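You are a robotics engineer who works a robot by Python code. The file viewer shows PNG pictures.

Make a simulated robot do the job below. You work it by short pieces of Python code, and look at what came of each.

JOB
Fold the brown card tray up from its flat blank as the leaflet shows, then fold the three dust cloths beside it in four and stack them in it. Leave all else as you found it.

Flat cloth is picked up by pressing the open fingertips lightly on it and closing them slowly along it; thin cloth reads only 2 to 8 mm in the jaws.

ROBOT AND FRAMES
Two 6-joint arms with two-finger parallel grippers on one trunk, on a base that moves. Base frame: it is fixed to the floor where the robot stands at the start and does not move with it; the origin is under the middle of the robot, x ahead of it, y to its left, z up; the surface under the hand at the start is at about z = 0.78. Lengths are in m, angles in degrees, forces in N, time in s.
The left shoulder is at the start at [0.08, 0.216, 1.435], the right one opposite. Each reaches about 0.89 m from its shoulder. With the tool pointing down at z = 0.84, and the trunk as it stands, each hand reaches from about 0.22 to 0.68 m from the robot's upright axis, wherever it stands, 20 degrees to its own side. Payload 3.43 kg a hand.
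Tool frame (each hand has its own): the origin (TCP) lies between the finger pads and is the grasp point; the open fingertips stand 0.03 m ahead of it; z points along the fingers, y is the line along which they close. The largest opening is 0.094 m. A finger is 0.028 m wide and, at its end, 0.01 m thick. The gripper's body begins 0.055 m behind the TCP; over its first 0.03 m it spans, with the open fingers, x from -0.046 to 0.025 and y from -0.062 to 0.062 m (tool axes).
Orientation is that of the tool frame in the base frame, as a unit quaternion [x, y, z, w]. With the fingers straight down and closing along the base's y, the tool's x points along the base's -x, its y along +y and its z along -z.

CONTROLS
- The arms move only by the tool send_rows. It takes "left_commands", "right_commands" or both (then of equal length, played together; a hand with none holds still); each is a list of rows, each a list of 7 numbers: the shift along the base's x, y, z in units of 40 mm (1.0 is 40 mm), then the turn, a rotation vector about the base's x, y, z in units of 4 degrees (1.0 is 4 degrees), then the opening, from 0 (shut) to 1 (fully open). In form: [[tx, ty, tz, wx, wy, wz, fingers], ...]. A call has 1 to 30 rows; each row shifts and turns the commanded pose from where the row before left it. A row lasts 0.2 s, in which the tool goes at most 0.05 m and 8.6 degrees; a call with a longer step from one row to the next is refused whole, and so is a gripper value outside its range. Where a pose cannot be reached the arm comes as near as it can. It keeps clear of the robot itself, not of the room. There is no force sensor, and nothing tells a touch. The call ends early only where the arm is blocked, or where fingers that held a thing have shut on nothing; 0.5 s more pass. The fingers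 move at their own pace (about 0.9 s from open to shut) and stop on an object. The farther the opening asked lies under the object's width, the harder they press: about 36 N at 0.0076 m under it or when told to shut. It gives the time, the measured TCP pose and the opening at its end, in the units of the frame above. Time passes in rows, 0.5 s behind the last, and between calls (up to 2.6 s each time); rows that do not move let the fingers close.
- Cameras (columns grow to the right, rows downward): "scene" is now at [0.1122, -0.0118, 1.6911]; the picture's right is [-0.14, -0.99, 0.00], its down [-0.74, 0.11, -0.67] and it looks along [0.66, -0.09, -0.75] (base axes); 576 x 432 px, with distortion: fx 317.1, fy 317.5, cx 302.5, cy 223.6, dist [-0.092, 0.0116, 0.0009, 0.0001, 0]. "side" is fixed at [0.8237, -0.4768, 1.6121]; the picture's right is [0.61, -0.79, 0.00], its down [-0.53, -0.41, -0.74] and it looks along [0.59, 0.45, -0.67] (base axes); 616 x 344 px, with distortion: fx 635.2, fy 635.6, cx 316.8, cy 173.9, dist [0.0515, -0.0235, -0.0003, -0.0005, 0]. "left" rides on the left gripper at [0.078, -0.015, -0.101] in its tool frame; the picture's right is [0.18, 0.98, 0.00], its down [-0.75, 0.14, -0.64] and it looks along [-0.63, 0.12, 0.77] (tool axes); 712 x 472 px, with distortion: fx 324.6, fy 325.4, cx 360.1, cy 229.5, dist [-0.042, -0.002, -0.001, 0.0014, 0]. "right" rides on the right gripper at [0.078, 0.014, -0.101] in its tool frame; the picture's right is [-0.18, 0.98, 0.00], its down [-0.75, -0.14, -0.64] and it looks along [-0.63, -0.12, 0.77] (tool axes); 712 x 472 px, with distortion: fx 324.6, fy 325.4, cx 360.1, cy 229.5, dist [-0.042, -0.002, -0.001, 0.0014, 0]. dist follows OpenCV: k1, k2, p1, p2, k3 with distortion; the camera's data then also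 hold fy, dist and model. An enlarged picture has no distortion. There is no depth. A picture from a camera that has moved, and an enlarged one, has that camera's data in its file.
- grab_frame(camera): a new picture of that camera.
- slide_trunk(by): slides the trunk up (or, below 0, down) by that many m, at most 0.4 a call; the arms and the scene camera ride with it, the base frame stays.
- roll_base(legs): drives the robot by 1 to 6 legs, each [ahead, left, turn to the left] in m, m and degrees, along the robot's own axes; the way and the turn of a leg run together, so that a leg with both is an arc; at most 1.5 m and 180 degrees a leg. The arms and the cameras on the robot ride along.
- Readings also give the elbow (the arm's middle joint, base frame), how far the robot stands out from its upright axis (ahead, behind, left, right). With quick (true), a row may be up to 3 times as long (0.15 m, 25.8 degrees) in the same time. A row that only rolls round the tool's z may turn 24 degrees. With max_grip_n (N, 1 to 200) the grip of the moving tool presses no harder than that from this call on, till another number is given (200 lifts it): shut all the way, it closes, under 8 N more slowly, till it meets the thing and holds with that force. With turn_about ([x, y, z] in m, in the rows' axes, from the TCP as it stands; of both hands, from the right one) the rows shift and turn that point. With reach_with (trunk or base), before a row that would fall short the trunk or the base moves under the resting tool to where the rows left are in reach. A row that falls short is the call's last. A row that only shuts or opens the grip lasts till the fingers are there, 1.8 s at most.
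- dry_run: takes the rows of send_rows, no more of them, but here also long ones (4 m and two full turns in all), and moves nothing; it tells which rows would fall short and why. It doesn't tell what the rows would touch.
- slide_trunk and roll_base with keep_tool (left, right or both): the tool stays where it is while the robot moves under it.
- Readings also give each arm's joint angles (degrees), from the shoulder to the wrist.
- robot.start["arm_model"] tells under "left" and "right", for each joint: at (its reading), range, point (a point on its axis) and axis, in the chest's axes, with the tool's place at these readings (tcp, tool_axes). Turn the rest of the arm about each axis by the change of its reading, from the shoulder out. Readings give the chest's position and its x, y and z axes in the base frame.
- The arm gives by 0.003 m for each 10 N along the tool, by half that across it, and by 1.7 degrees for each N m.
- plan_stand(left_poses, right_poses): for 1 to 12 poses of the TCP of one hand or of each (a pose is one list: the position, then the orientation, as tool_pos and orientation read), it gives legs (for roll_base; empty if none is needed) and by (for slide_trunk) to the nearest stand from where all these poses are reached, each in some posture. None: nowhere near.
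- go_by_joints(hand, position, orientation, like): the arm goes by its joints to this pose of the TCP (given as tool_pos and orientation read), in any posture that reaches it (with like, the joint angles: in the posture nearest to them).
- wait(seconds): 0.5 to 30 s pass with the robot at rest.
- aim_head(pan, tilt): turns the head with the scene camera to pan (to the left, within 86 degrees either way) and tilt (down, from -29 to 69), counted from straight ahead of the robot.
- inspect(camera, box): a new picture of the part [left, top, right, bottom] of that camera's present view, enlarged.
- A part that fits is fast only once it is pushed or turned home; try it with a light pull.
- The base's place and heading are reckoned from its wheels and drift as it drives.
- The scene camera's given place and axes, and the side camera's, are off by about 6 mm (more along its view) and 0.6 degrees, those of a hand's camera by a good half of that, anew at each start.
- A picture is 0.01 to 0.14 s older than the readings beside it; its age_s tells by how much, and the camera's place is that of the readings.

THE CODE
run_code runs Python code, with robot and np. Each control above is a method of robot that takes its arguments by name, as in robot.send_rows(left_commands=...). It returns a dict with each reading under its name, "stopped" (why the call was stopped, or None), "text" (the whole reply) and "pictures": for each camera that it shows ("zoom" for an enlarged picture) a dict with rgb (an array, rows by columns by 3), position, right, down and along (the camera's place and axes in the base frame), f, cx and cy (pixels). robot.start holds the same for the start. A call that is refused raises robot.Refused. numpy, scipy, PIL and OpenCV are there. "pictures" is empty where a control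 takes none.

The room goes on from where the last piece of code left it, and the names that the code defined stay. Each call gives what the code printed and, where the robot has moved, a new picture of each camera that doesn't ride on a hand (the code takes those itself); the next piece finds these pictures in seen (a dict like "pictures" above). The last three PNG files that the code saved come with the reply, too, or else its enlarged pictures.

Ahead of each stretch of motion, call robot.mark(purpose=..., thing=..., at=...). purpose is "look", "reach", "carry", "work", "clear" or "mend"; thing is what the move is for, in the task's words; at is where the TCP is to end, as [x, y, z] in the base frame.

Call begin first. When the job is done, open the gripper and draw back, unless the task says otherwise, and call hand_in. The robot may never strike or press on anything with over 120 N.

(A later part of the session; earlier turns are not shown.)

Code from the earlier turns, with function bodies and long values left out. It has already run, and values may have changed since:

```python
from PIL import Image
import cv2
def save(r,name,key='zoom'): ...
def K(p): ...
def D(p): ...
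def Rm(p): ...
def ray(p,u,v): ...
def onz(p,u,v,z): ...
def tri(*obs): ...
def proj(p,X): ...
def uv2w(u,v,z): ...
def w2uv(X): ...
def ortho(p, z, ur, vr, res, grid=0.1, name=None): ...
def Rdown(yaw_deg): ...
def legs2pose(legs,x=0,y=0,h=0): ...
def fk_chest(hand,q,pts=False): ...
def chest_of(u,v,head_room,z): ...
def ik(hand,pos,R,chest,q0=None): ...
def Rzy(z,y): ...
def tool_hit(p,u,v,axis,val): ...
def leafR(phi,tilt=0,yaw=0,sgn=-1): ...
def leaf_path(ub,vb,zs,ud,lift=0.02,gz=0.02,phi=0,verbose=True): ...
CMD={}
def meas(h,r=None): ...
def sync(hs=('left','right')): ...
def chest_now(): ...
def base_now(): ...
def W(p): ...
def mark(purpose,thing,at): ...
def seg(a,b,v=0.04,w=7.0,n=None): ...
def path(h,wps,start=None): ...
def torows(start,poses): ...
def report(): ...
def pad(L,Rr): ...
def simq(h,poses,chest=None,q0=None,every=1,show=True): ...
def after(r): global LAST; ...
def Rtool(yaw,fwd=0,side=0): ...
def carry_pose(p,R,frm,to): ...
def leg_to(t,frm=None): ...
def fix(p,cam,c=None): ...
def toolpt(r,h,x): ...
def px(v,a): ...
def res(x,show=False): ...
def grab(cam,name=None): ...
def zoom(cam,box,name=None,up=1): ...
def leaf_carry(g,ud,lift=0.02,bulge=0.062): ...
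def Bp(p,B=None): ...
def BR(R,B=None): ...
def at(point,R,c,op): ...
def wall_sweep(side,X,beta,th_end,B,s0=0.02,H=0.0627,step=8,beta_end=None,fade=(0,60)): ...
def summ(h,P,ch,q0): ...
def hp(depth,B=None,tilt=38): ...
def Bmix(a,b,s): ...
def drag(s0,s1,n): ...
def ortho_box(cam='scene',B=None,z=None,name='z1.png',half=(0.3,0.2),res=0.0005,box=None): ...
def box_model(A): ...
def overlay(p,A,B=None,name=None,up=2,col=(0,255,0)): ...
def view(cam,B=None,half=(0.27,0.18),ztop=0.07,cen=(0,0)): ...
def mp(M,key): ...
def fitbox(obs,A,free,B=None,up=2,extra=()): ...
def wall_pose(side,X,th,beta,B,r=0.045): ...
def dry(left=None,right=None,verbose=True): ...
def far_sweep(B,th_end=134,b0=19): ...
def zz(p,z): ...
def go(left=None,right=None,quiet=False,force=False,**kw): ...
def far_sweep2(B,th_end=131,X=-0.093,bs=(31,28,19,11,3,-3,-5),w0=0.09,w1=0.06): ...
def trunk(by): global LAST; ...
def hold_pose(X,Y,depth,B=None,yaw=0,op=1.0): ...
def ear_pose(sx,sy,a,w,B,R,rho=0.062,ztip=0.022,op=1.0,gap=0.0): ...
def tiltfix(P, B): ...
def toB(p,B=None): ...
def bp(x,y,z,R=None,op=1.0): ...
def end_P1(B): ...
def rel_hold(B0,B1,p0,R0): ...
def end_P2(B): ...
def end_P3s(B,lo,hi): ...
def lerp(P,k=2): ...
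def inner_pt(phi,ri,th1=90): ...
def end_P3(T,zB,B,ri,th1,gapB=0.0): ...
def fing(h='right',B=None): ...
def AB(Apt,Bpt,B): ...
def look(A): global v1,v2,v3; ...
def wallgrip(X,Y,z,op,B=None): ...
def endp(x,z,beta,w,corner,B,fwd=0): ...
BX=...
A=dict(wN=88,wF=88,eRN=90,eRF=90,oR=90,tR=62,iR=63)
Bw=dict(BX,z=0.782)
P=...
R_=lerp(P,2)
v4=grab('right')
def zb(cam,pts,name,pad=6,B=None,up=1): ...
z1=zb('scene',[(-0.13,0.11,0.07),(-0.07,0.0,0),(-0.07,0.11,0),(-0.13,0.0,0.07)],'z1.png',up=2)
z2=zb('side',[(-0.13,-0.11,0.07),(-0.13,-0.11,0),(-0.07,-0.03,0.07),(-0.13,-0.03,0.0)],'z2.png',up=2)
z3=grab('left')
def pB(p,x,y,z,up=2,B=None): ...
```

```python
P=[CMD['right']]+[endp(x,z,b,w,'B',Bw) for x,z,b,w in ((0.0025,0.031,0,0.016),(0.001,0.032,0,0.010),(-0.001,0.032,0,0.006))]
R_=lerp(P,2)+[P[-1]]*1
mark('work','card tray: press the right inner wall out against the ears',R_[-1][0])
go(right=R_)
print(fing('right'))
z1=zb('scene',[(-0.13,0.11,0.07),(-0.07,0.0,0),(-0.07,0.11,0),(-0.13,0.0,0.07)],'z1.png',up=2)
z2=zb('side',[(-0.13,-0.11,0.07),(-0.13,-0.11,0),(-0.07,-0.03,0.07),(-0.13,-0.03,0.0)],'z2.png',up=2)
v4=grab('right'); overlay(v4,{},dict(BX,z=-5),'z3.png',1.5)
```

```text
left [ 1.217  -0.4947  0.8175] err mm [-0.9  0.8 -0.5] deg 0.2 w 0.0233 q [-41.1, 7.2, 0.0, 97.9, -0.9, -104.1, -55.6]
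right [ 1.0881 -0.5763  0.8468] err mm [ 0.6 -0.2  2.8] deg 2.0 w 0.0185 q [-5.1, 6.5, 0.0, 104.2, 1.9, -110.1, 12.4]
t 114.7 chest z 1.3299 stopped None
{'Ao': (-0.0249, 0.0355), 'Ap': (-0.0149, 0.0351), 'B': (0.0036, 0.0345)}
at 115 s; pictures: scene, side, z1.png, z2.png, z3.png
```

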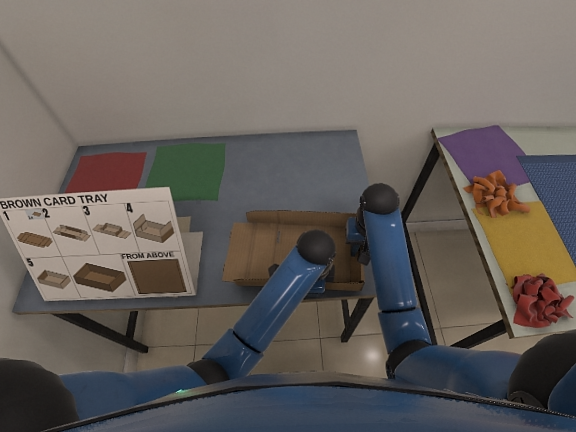

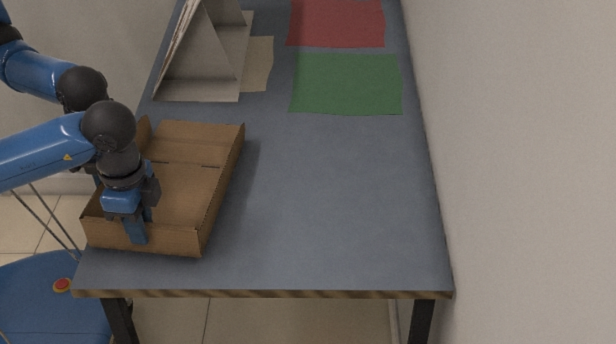

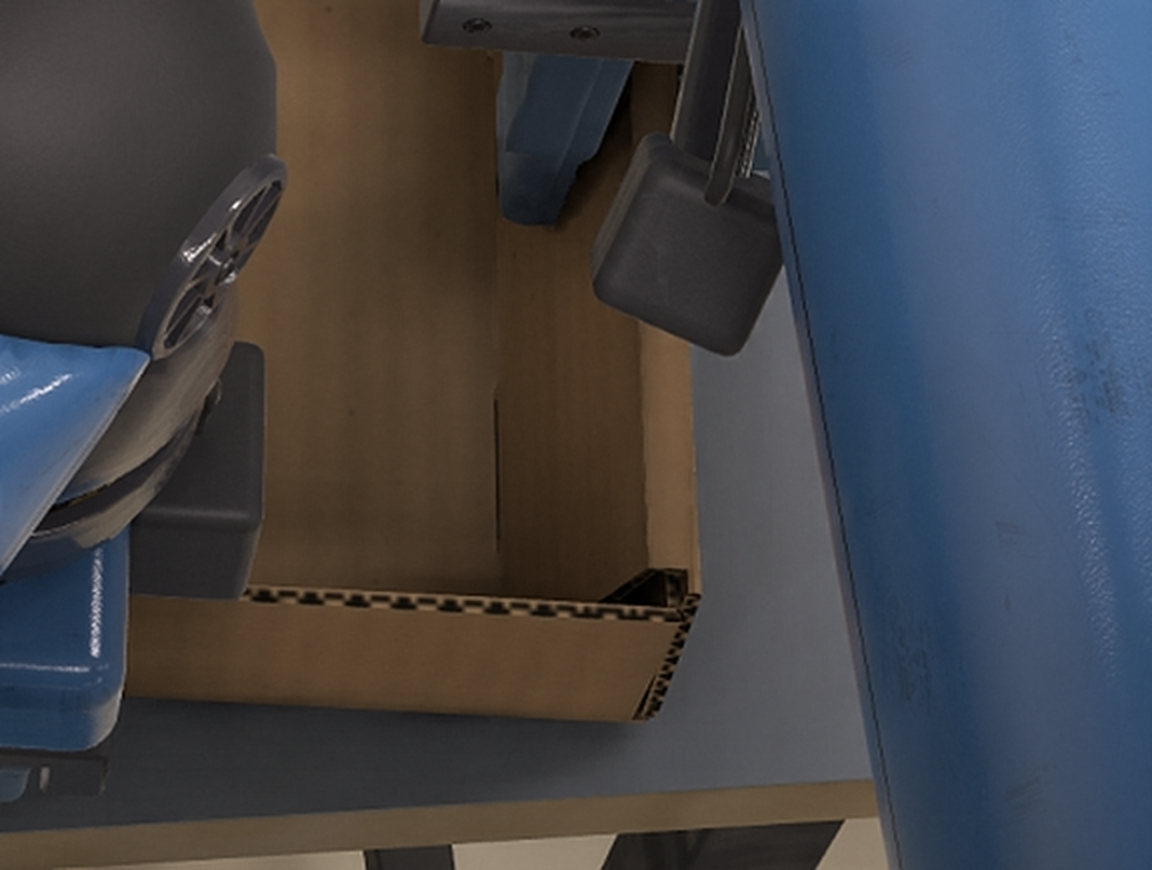

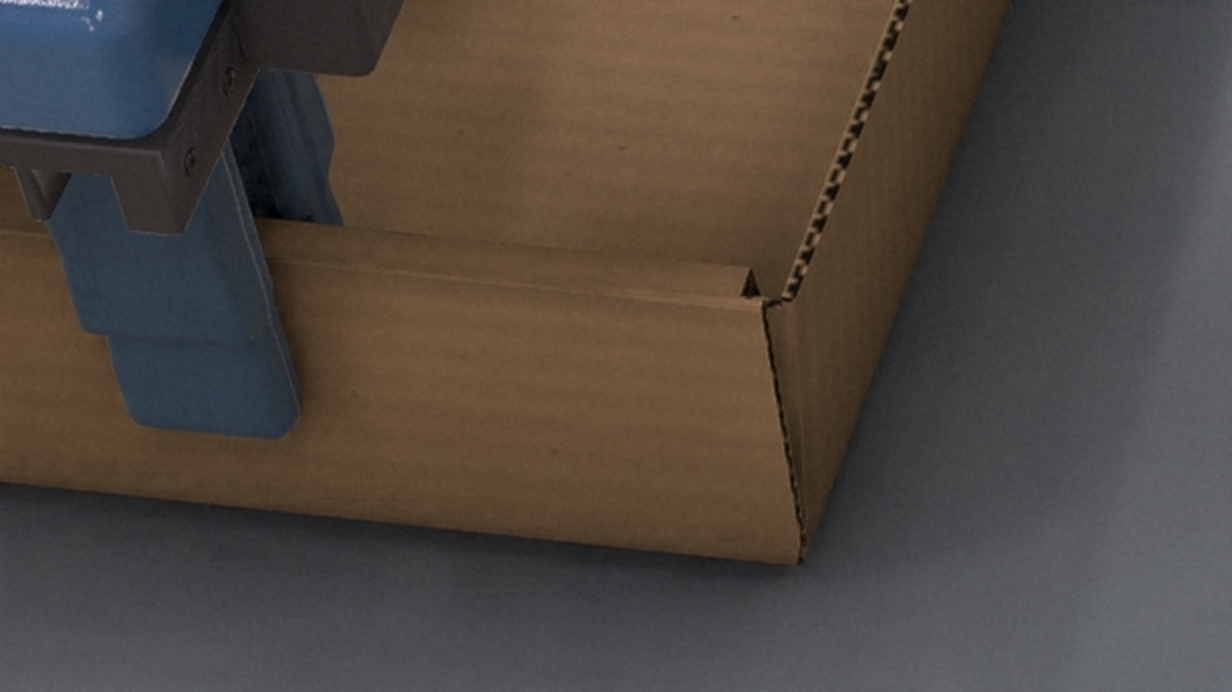

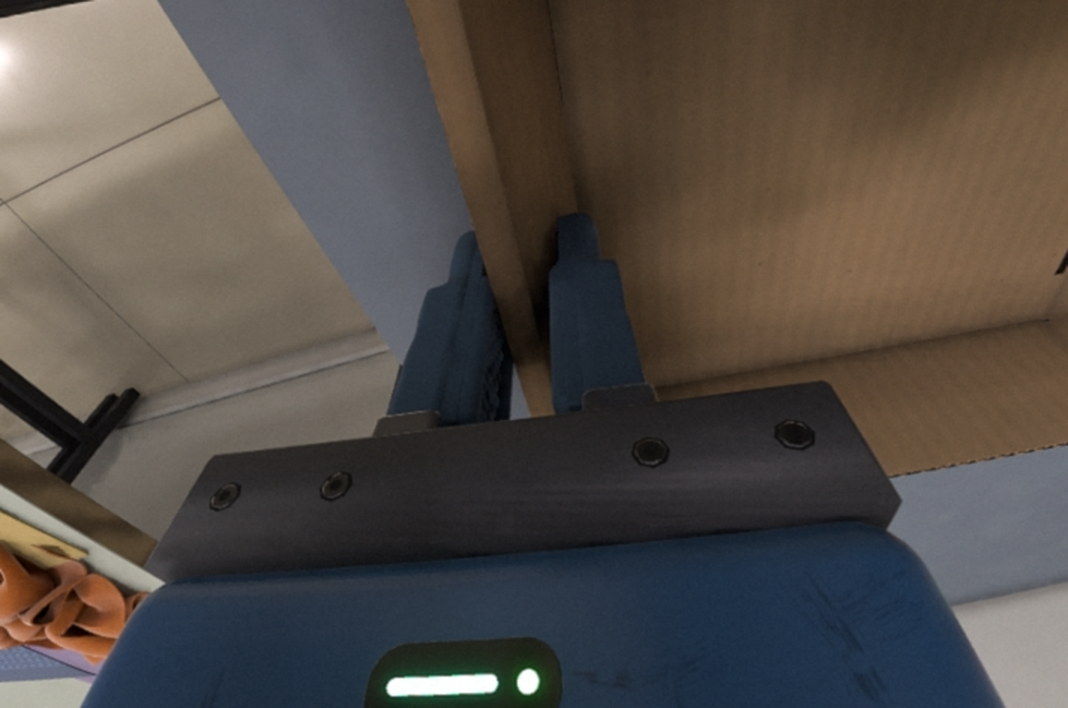

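```python
for zl in (0.0,0.003):
    print(zl,pB(z1,497,400,0.001+zl),pB(z1,498,548,0.001+zl),pB(z1,648,719,zl),pB(z1,652,569,0.067+zl),pB(z1,688,570,0.067+zl),pB(z1,700,595,0.0655+zl))
    print('   ',pB(z2,800,564,zl),pB(z2,765,303,0.065+zl),pB(z2,742,297,0.066+zl),pB(z2,749,268,0.067+zl))
print(w2uv(z1['position']),w2uv(z2['position']))
```

```text
0.0 [-0.0914  0.0328  0.001 ] [-0.0913  0.0623  0.001 ] [-0.1181  0.0928  0.    ] [-0.1082  0.0912  0.067 ] [-0.1142  0.091   0.067 ] [-0.1163  0.0947  0.0655]
    [-0.1143 -0.0979  0.    ] [-0.112  -0.0996  0.065 ] [-0.1121 -0.0957  0.066 ] [-0.1064 -0.0954  0.067 ]
0.003 [-0.0909  0.0341  0.004 ] [-0.0909  0.0635  0.004 ] [-0.1176  0.0939  0.003 ] [-0.1076  0.0924  0.07  ] [-0.1137  0.0922  0.07  ] [-0.1158  0.0959  0.0685]
    [-0.1168 -0.099   0.003 ] [-0.1147 -0.1007  0.068 ] [-0.1148 -0.0969  0.069 ] [-0.109  -0.0966  0.07  ]
[ 1.2658 -0.2103  1.5719] [ 0.3696 -0.8811  1.6078]
at 115 s; pictures: none, as the robot has not moved
```

```python
P=[CMD['right']]+[endp(x,z,0,w,'B',Bw) for x,z,w in ((0.005,0.032,0.027),(0.005,0.029,0.028),(0.005,0.019,0.031),(0.005,0.010,0.033))]
R_=lerp(P,2)
R_+=lerp([P[-1]]+[endp(x,z,0,w,'B',Bw) for x,z,w in ((0.0045,0.010,0.026),(0.004,0.010,0.018),(0.002,0.010,0.010),(-0.002,0.010,0.002))],2)
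mark('work','card tray: press the foot of the right inner wall out against the ears',R_[-1][0])
go(right=R_)
print(fing('right'))
def zend():
    global z1,z2,v4
    z1=zb('scene',[(-0.13,0.11,0.07),(-0.07,0.0,0),(-0.07,0.11,0),(-0.13,0.0,0.07)],'z1.png',up=2)
    z2=zb('side',[(-0.13,-0.11,0.07),(-0.13,-0.11,0),(-0.07,-0.03,0.07),(-0.13,-0.03,0.0)],'z2.png',up=2)
    v4=grab('right'); overlay(v4,{},dict(BX,z=-5),'z3.png',1.5)
zend()
```

```text
left [ 1.2172 -0.4947  0.8175] err mm [-0.8  0.8 -0.5] deg 0.2 w 0.0233 q [-41.1, 7.2, 0.0, 97.9, -0.9, -104.1, -55.6]
right [ 1.0867 -0.5762  0.8241] err mm [ 0.2 -0.3  2.1] deg 0.8 w 0.0144 q [-5.5, 6.0, 0.0, 100.7, 0.7, -106.4, 12.4]
t 118.6 chest z 1.3299 stopped None
{'Ao': (-0.0208, 0.0123), 'Ap': (-0.0108, 0.0122), 'B': (0.0035, 0.012)}
at 119 s; pictures: scene, side, z1.png, z2.png, z3.png
```

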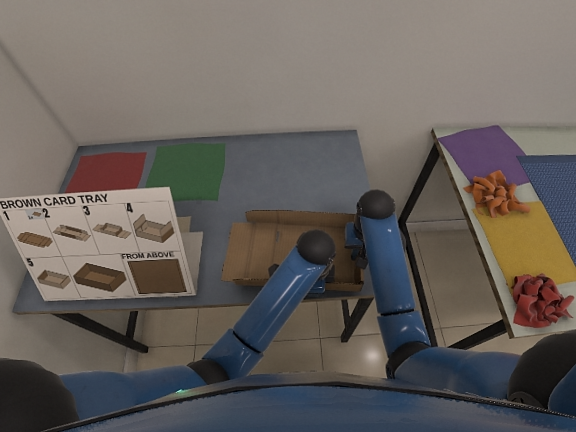

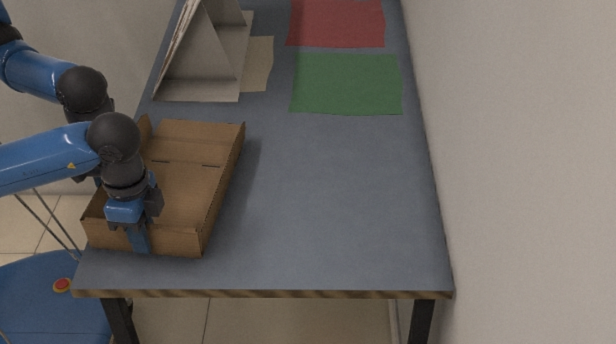

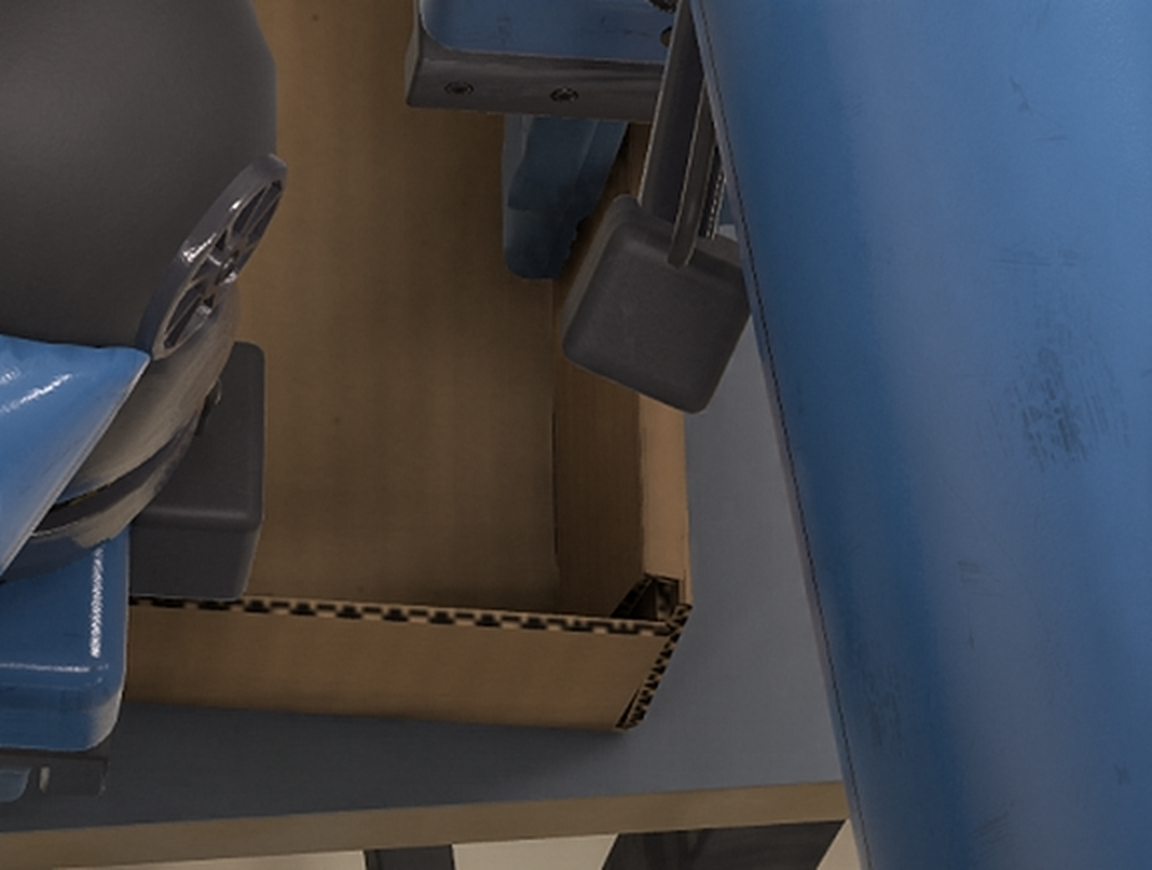

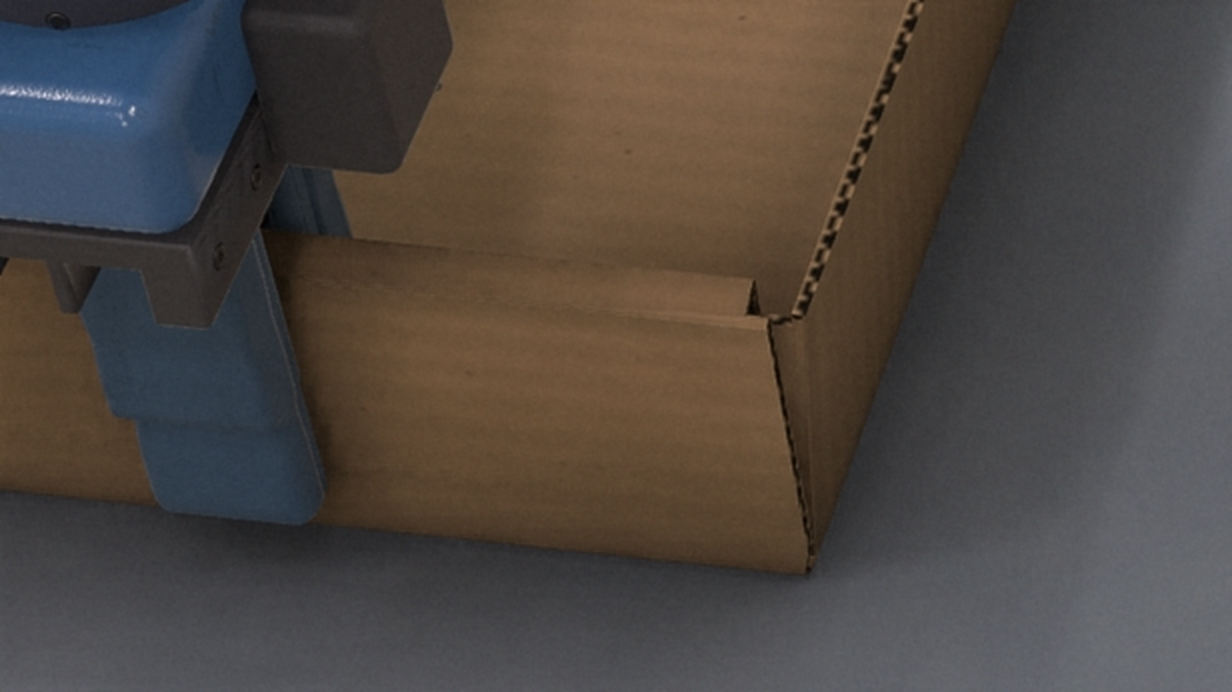

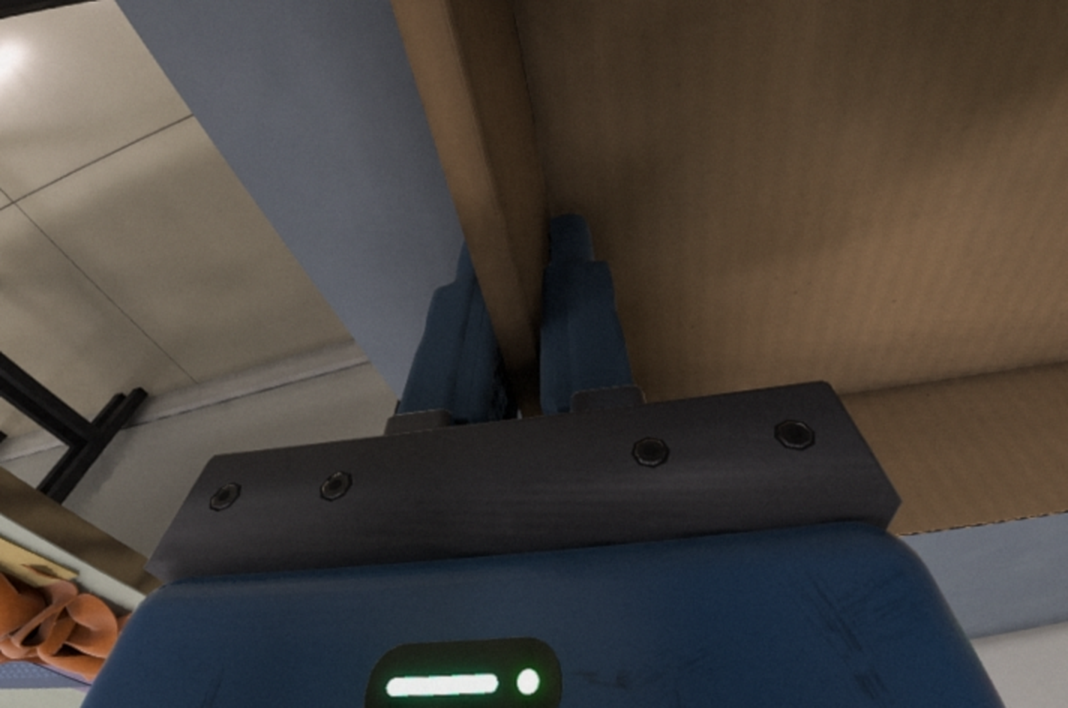

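```python
zl=0
print(pB(z1,554,415,0.001+zl),pB(z1,556,565,0.001+zl),pB(z1,625,729,zl),pB(z1,646,574,0.069+zl),pB(z1,678,579,0.067+zl),pB(z1,690,606,0.0655+zl))
print('   ',pB(z2,808,573,zl),pB(z2,768,319,0.065+zl),pB(z2,745,314,0.066+zl),pB(z2,753,279,0.069+zl))
z5=zb('scene',[(-0.12,0.08,0.0),(-0.095,0.02,0),(-0.095,0.08,0),(-0.12,0.02,0.0)],'z1.png',up=2,pad=3)
z6=zb('right',[(-0.12,0.08,0.0),(-0.095,0.02,0),(-0.095,0.08,0),(-0.12,0.02,0.0)],'z2.png',up=1,pad=20)
```

```text
[-0.1018  0.0351  0.001 ] [-0.1017  0.0649  0.001 ] [-0.1138  0.095   0.    ] [-0.1066  0.093   0.069 ] [-0.1123  0.0927  0.067 ] [-0.1145  0.0968  0.0655]
    [-0.1161 -0.0999  0.    ] [-0.1155 -0.1011  0.065 ] [-0.1158 -0.0973  0.066 ] [-0.1105 -0.0975  0.069 ]
at 119 s; pictures: z1.png, z2.png
```

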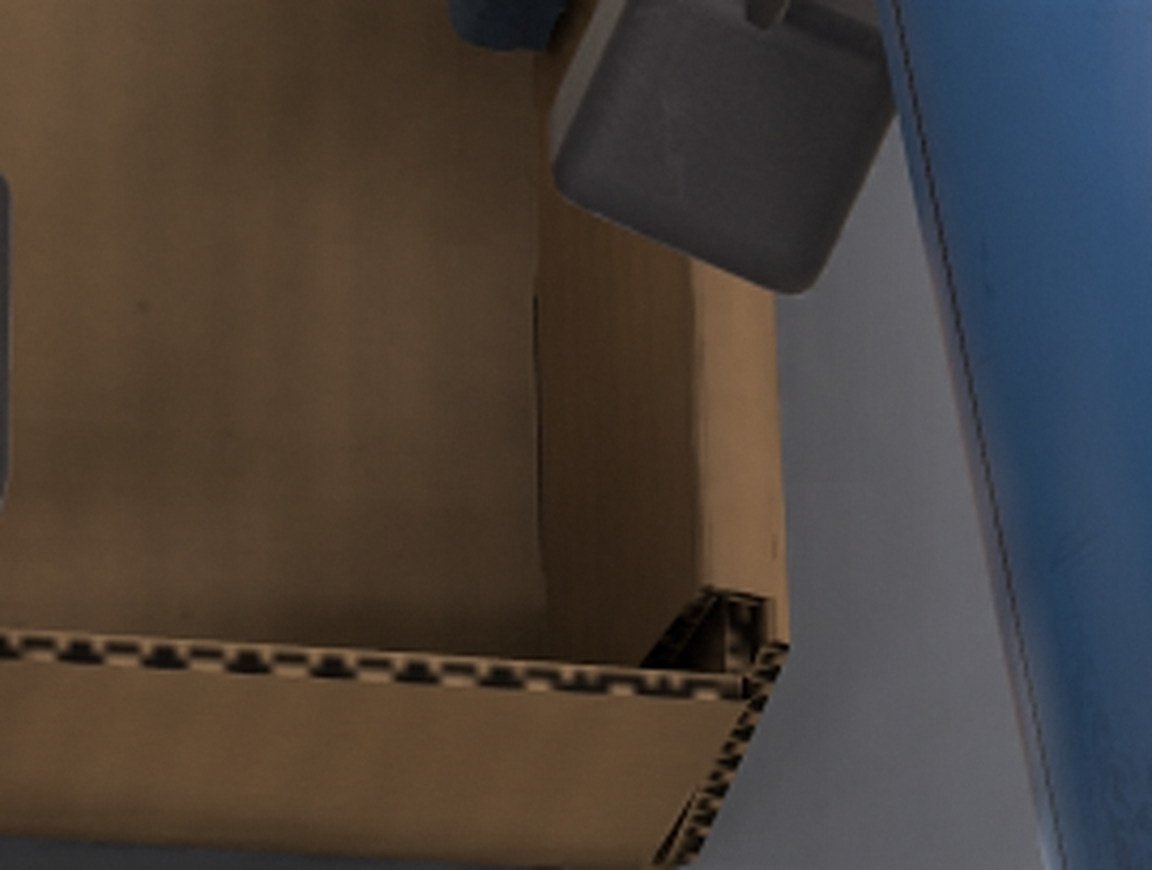

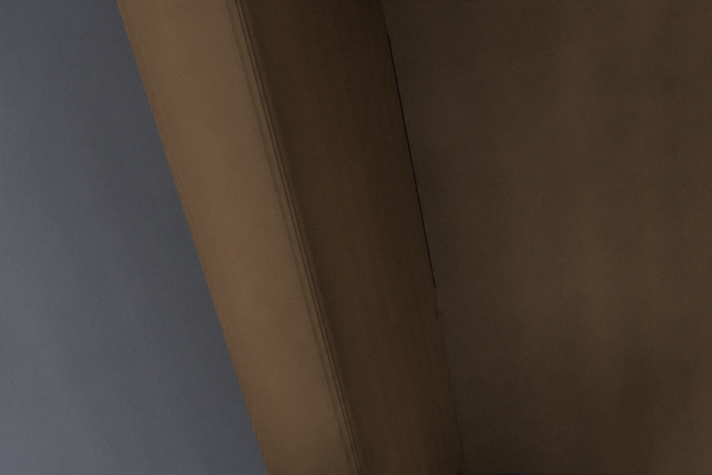

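```python
print(pB(z6,389,40,0.001,1),pB(z6,435,285,0.001,1))
print('outer top edge',pB(z6,120,0,0.0665,1),pB(z6,268,472,0.0665,1))
print('inner top edge',pB(z6,240,0,0.069,1),pB(z6,360,472,0.069,1))
z7=zoom('right',[270,120,450,300],'z1.png',2)
p,R,w=meas('right')
im=np.array(Image.open('z1.png'))
for cy in (w/2,-w/2):
    X=np.array([p+R.apply([cx,cy,cz]) for cx,cz in ((0.014,-0.05),(0.014,0.03),(-0.014,0.03),(-0.014,-0.05))]); q=(proj(z7,uv2w(X[:,0],X[:,1],X[:,2]))+0.5)*2-0.5
    cv2.polylines(im,[np.round(q*16).astype(np.int32)],False,(0,255,0),1,cv2.LINE_AA,4)
Image.fromarray(im).save('z2.png')
z8=zb('side',[(-0.125,-0.105,0.075),(-0.125,-0.105,0.05),(-0.10,-0.085,0.075),(-0.125,-0.085,0.05)],'z3.png',up=2,pad=8)
```

```text
[-0.1035  0.0612  0.001 ] [-0.1033  0.0344  0.001 ]
outer top edge [-0.1157  0.0719  0.0665] [-0.1156  0.0414  0.0665]
inner top edge [-0.1083  0.0708  0.069 ] [-0.1082  0.0412  0.069 ]
at 119 s; pictures: z1.png, z2.png, z3.png
```

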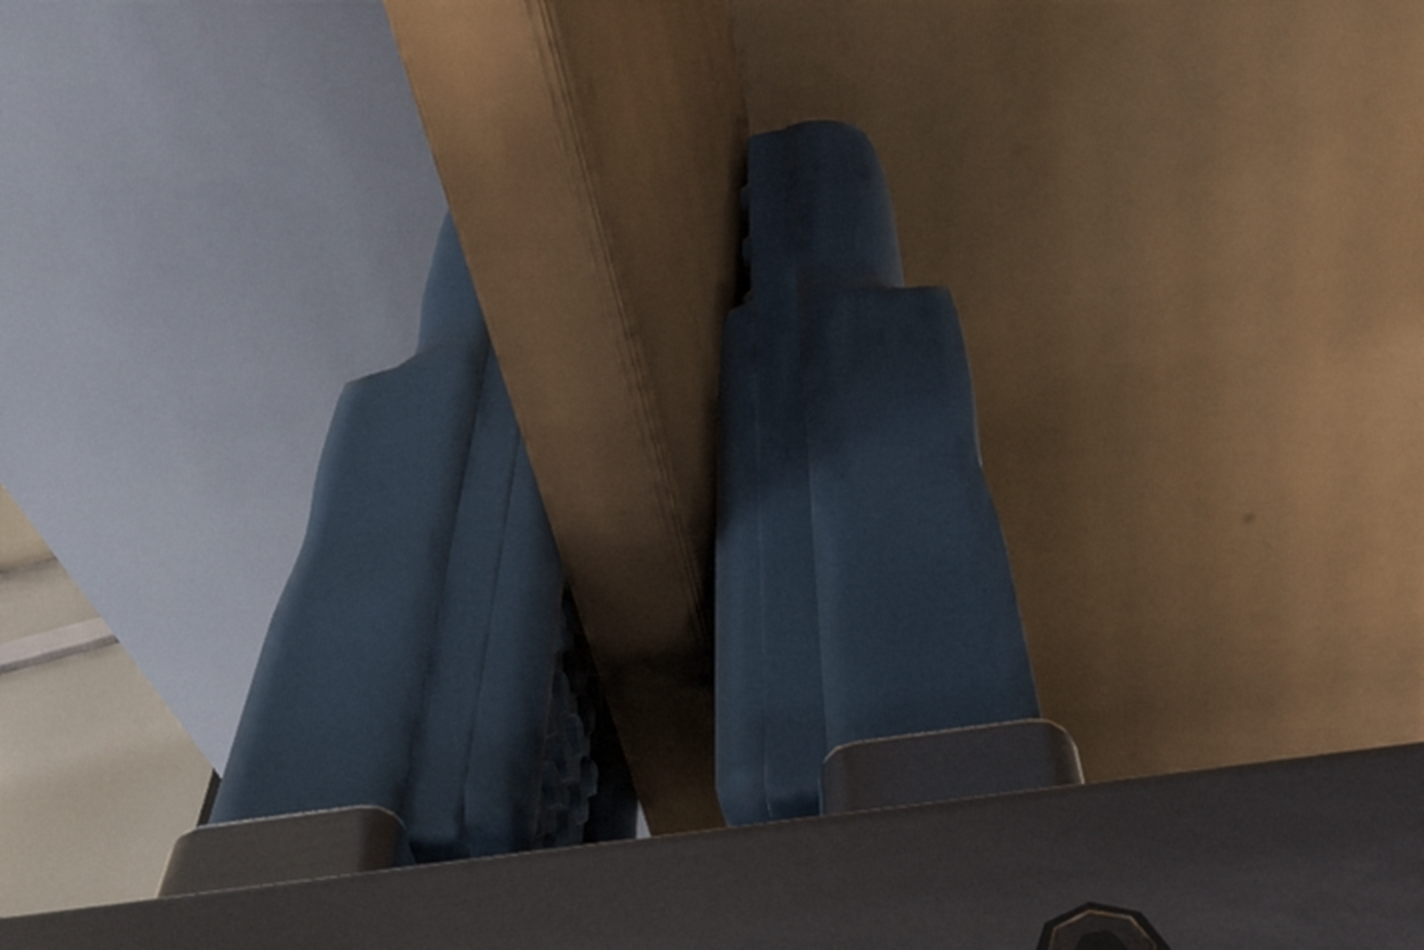

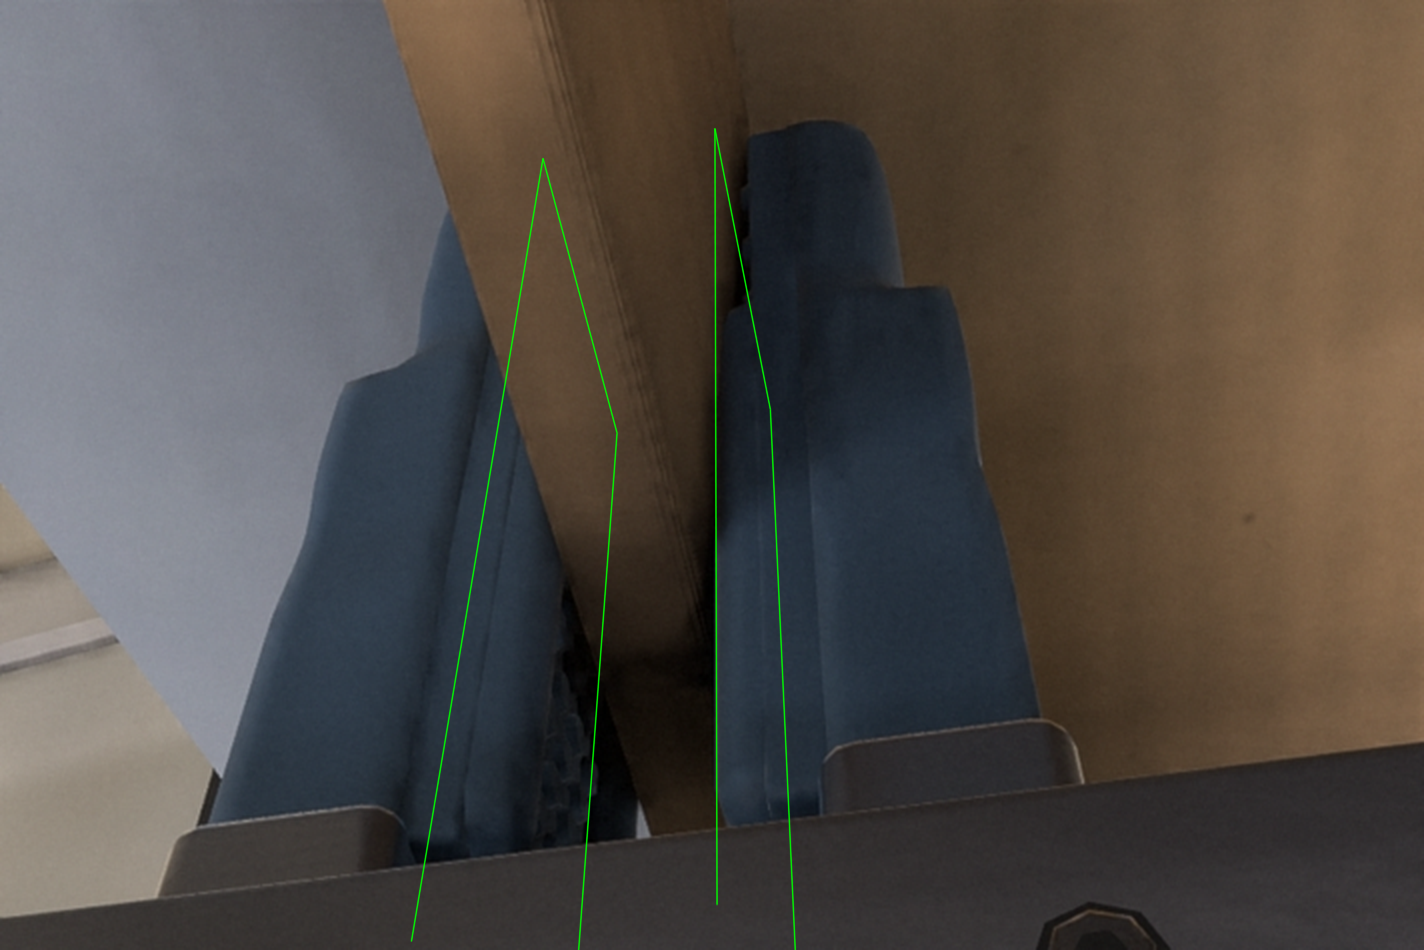

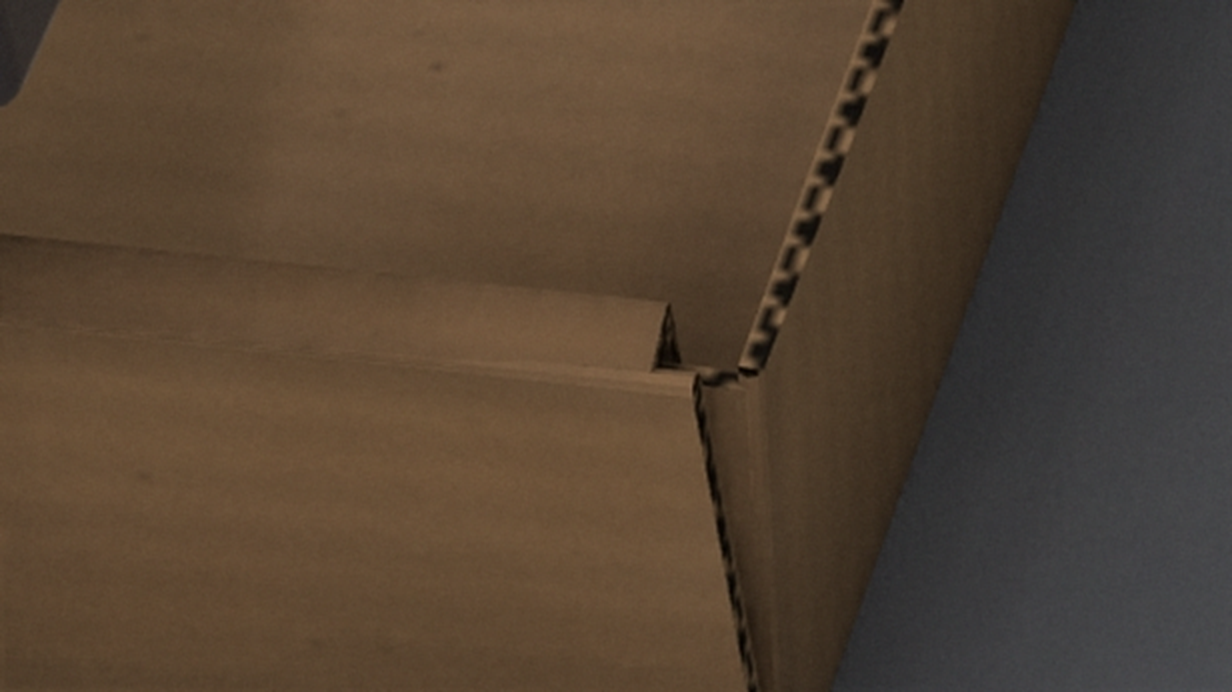

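```python
P=[CMD['right'],endp(-0.0022,0.011,3.5,0.0,'B',Bw)]
R_=lerp(P,3)+[P[-1]]
mark('work','card tray: press the foot of the right inner wall out against the ears',R_[-1][0])
go(right=R_)
print(fing('right'))
zend()
```

```text
left [ 1.2169 -0.4948  0.8176] err mm [-1.1  0.8 -0.4] deg 0.2 w 0.0233 q [-41.1, 7.2, 0.0, 98.0, -0.9, -104.1, -55.6]
right [ 1.0839 -0.5757  0.8241] err mm [-0.  -0.1  1.2] deg 0.3 w 0.0133 q [-3.8, 5.6, 0.0, 101.2, 3.3, -106.0, 11.5]
t 119.5 chest z 1.3298 stopped None
{'Ao': (-0.0187, 0.0131), 'Ap': (-0.0087, 0.0125), 'B': (0.0046, 0.0118)}
at 120 s; pictures: scene, side, z1.png, z2.png, z3.png
```

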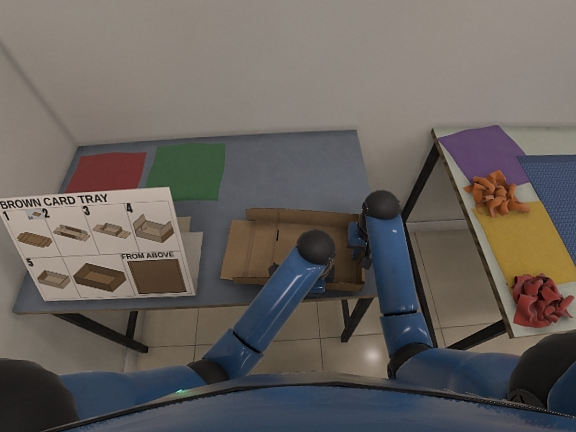

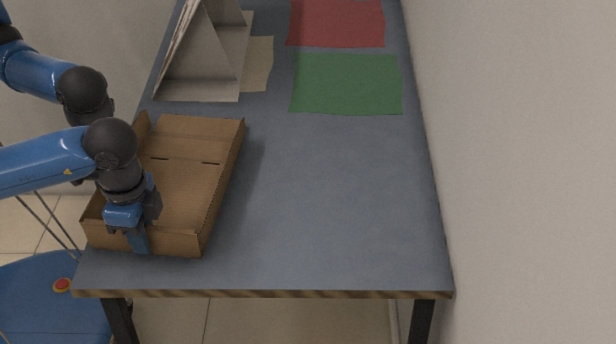

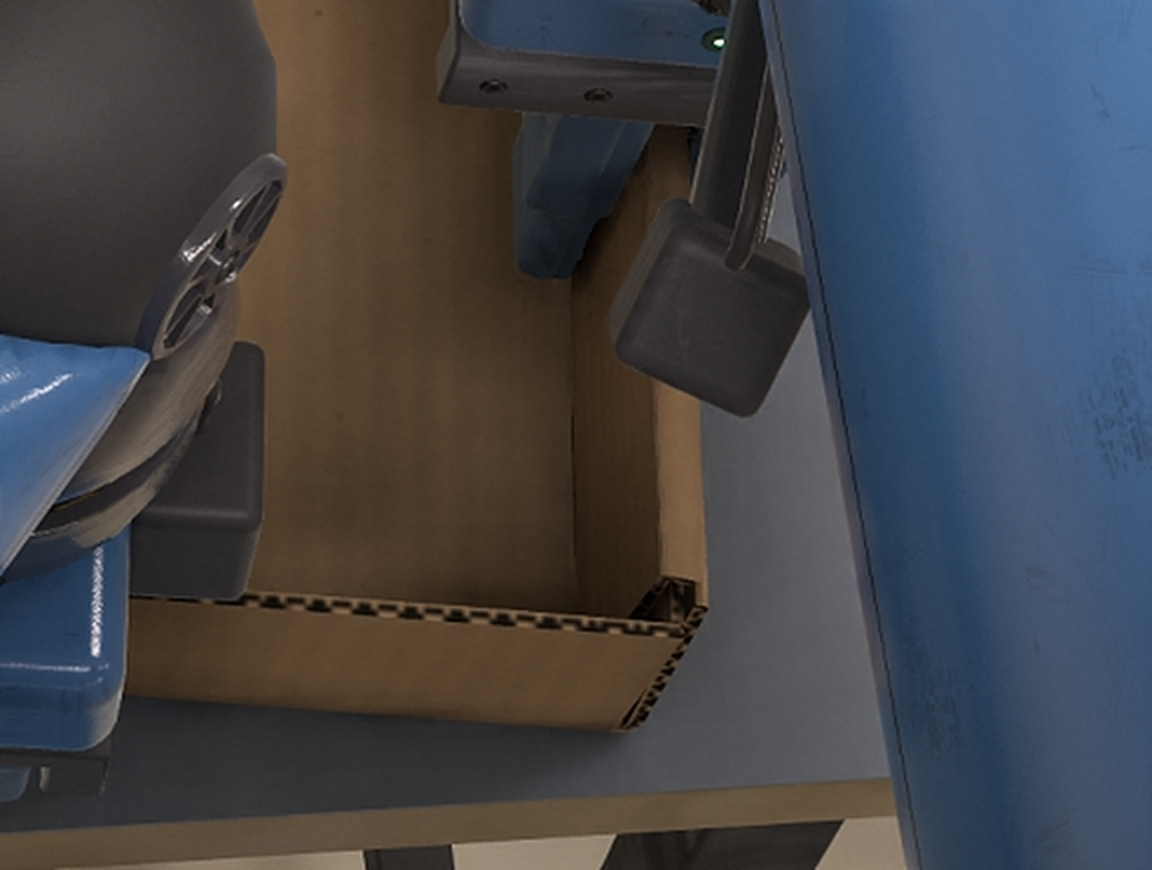

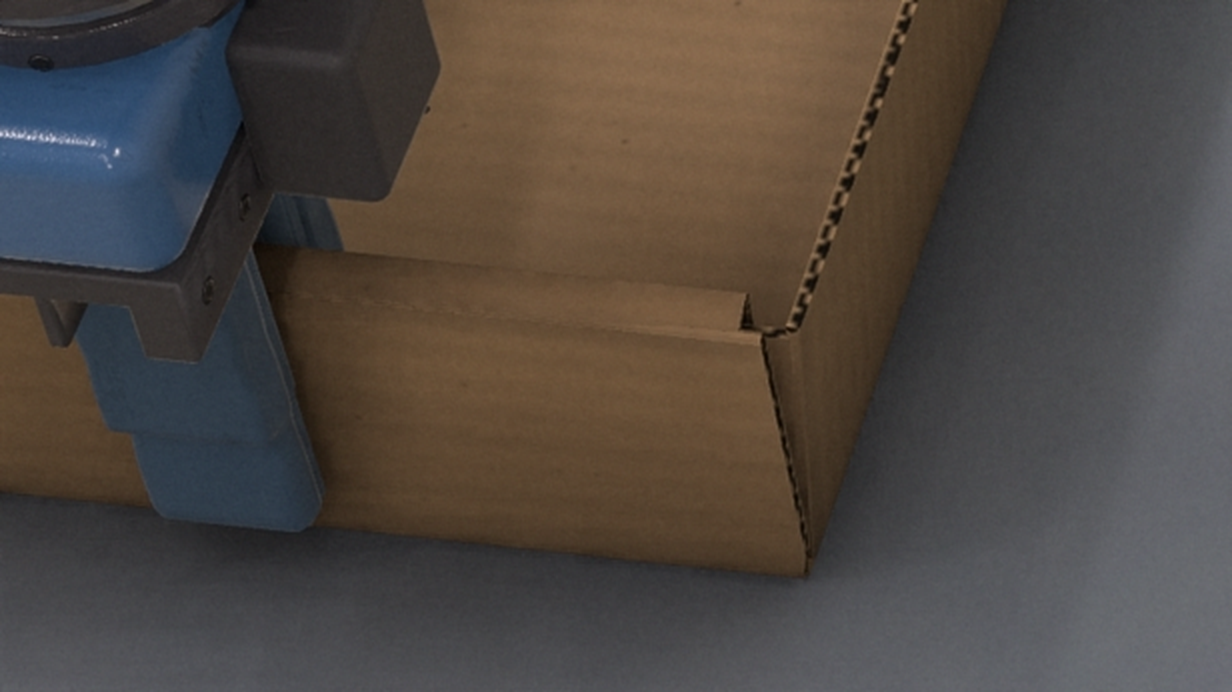

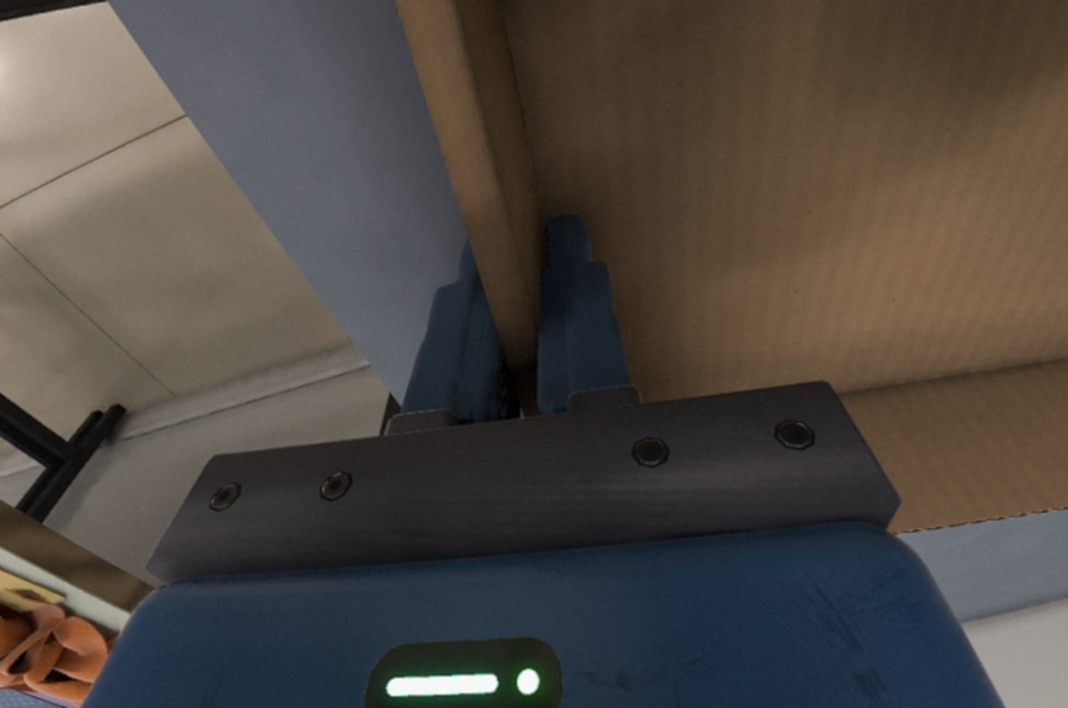

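```python
print(pB(z1,573,420,0.001),pB(z1,575,565,0.001),pB(z1,627,729,0),pB(z1,664,578,0.069),pB(z1,696,582,0.067),pB(z1,707,609,0.0655))
z5=zb('scene',[(-0.12,0.10,0.0),(-0.095,0.02,0),(-0.095,0.10,0),(-0.125,0.02,0.07)],'z1.png',up=2,pad=3)
z6=zb('scene',[(0.13,-0.08,0.0),(0.095,0.08,0),(0.095,-0.08,0),(0.13,0.08,0.02)],'z2.png',up=2,pad=3)
z7=zb('right',[(-0.12,0.08,0.0),(-0.095,0.02,0),(-0.095,0.08,0),(-0.12,0.02,0.0)],None,up=1,pad=5)
Image.fromarray(np.clip(z7['rgb'].astype(float)*2.2,0,255).astype(np.uint8)).resize((1424,944)).save('z3.png')
```

```text
[-0.1056  0.0357  0.001 ] [-0.1055  0.0645  0.001 ] [-0.1144  0.0949  0.    ] [-0.1099  0.0934  0.069 ] [-0.1156  0.0929  0.067 ] [-0.1175  0.097   0.0655]
at 120 s; pictures: z1.png, z2.png, z3.png
```

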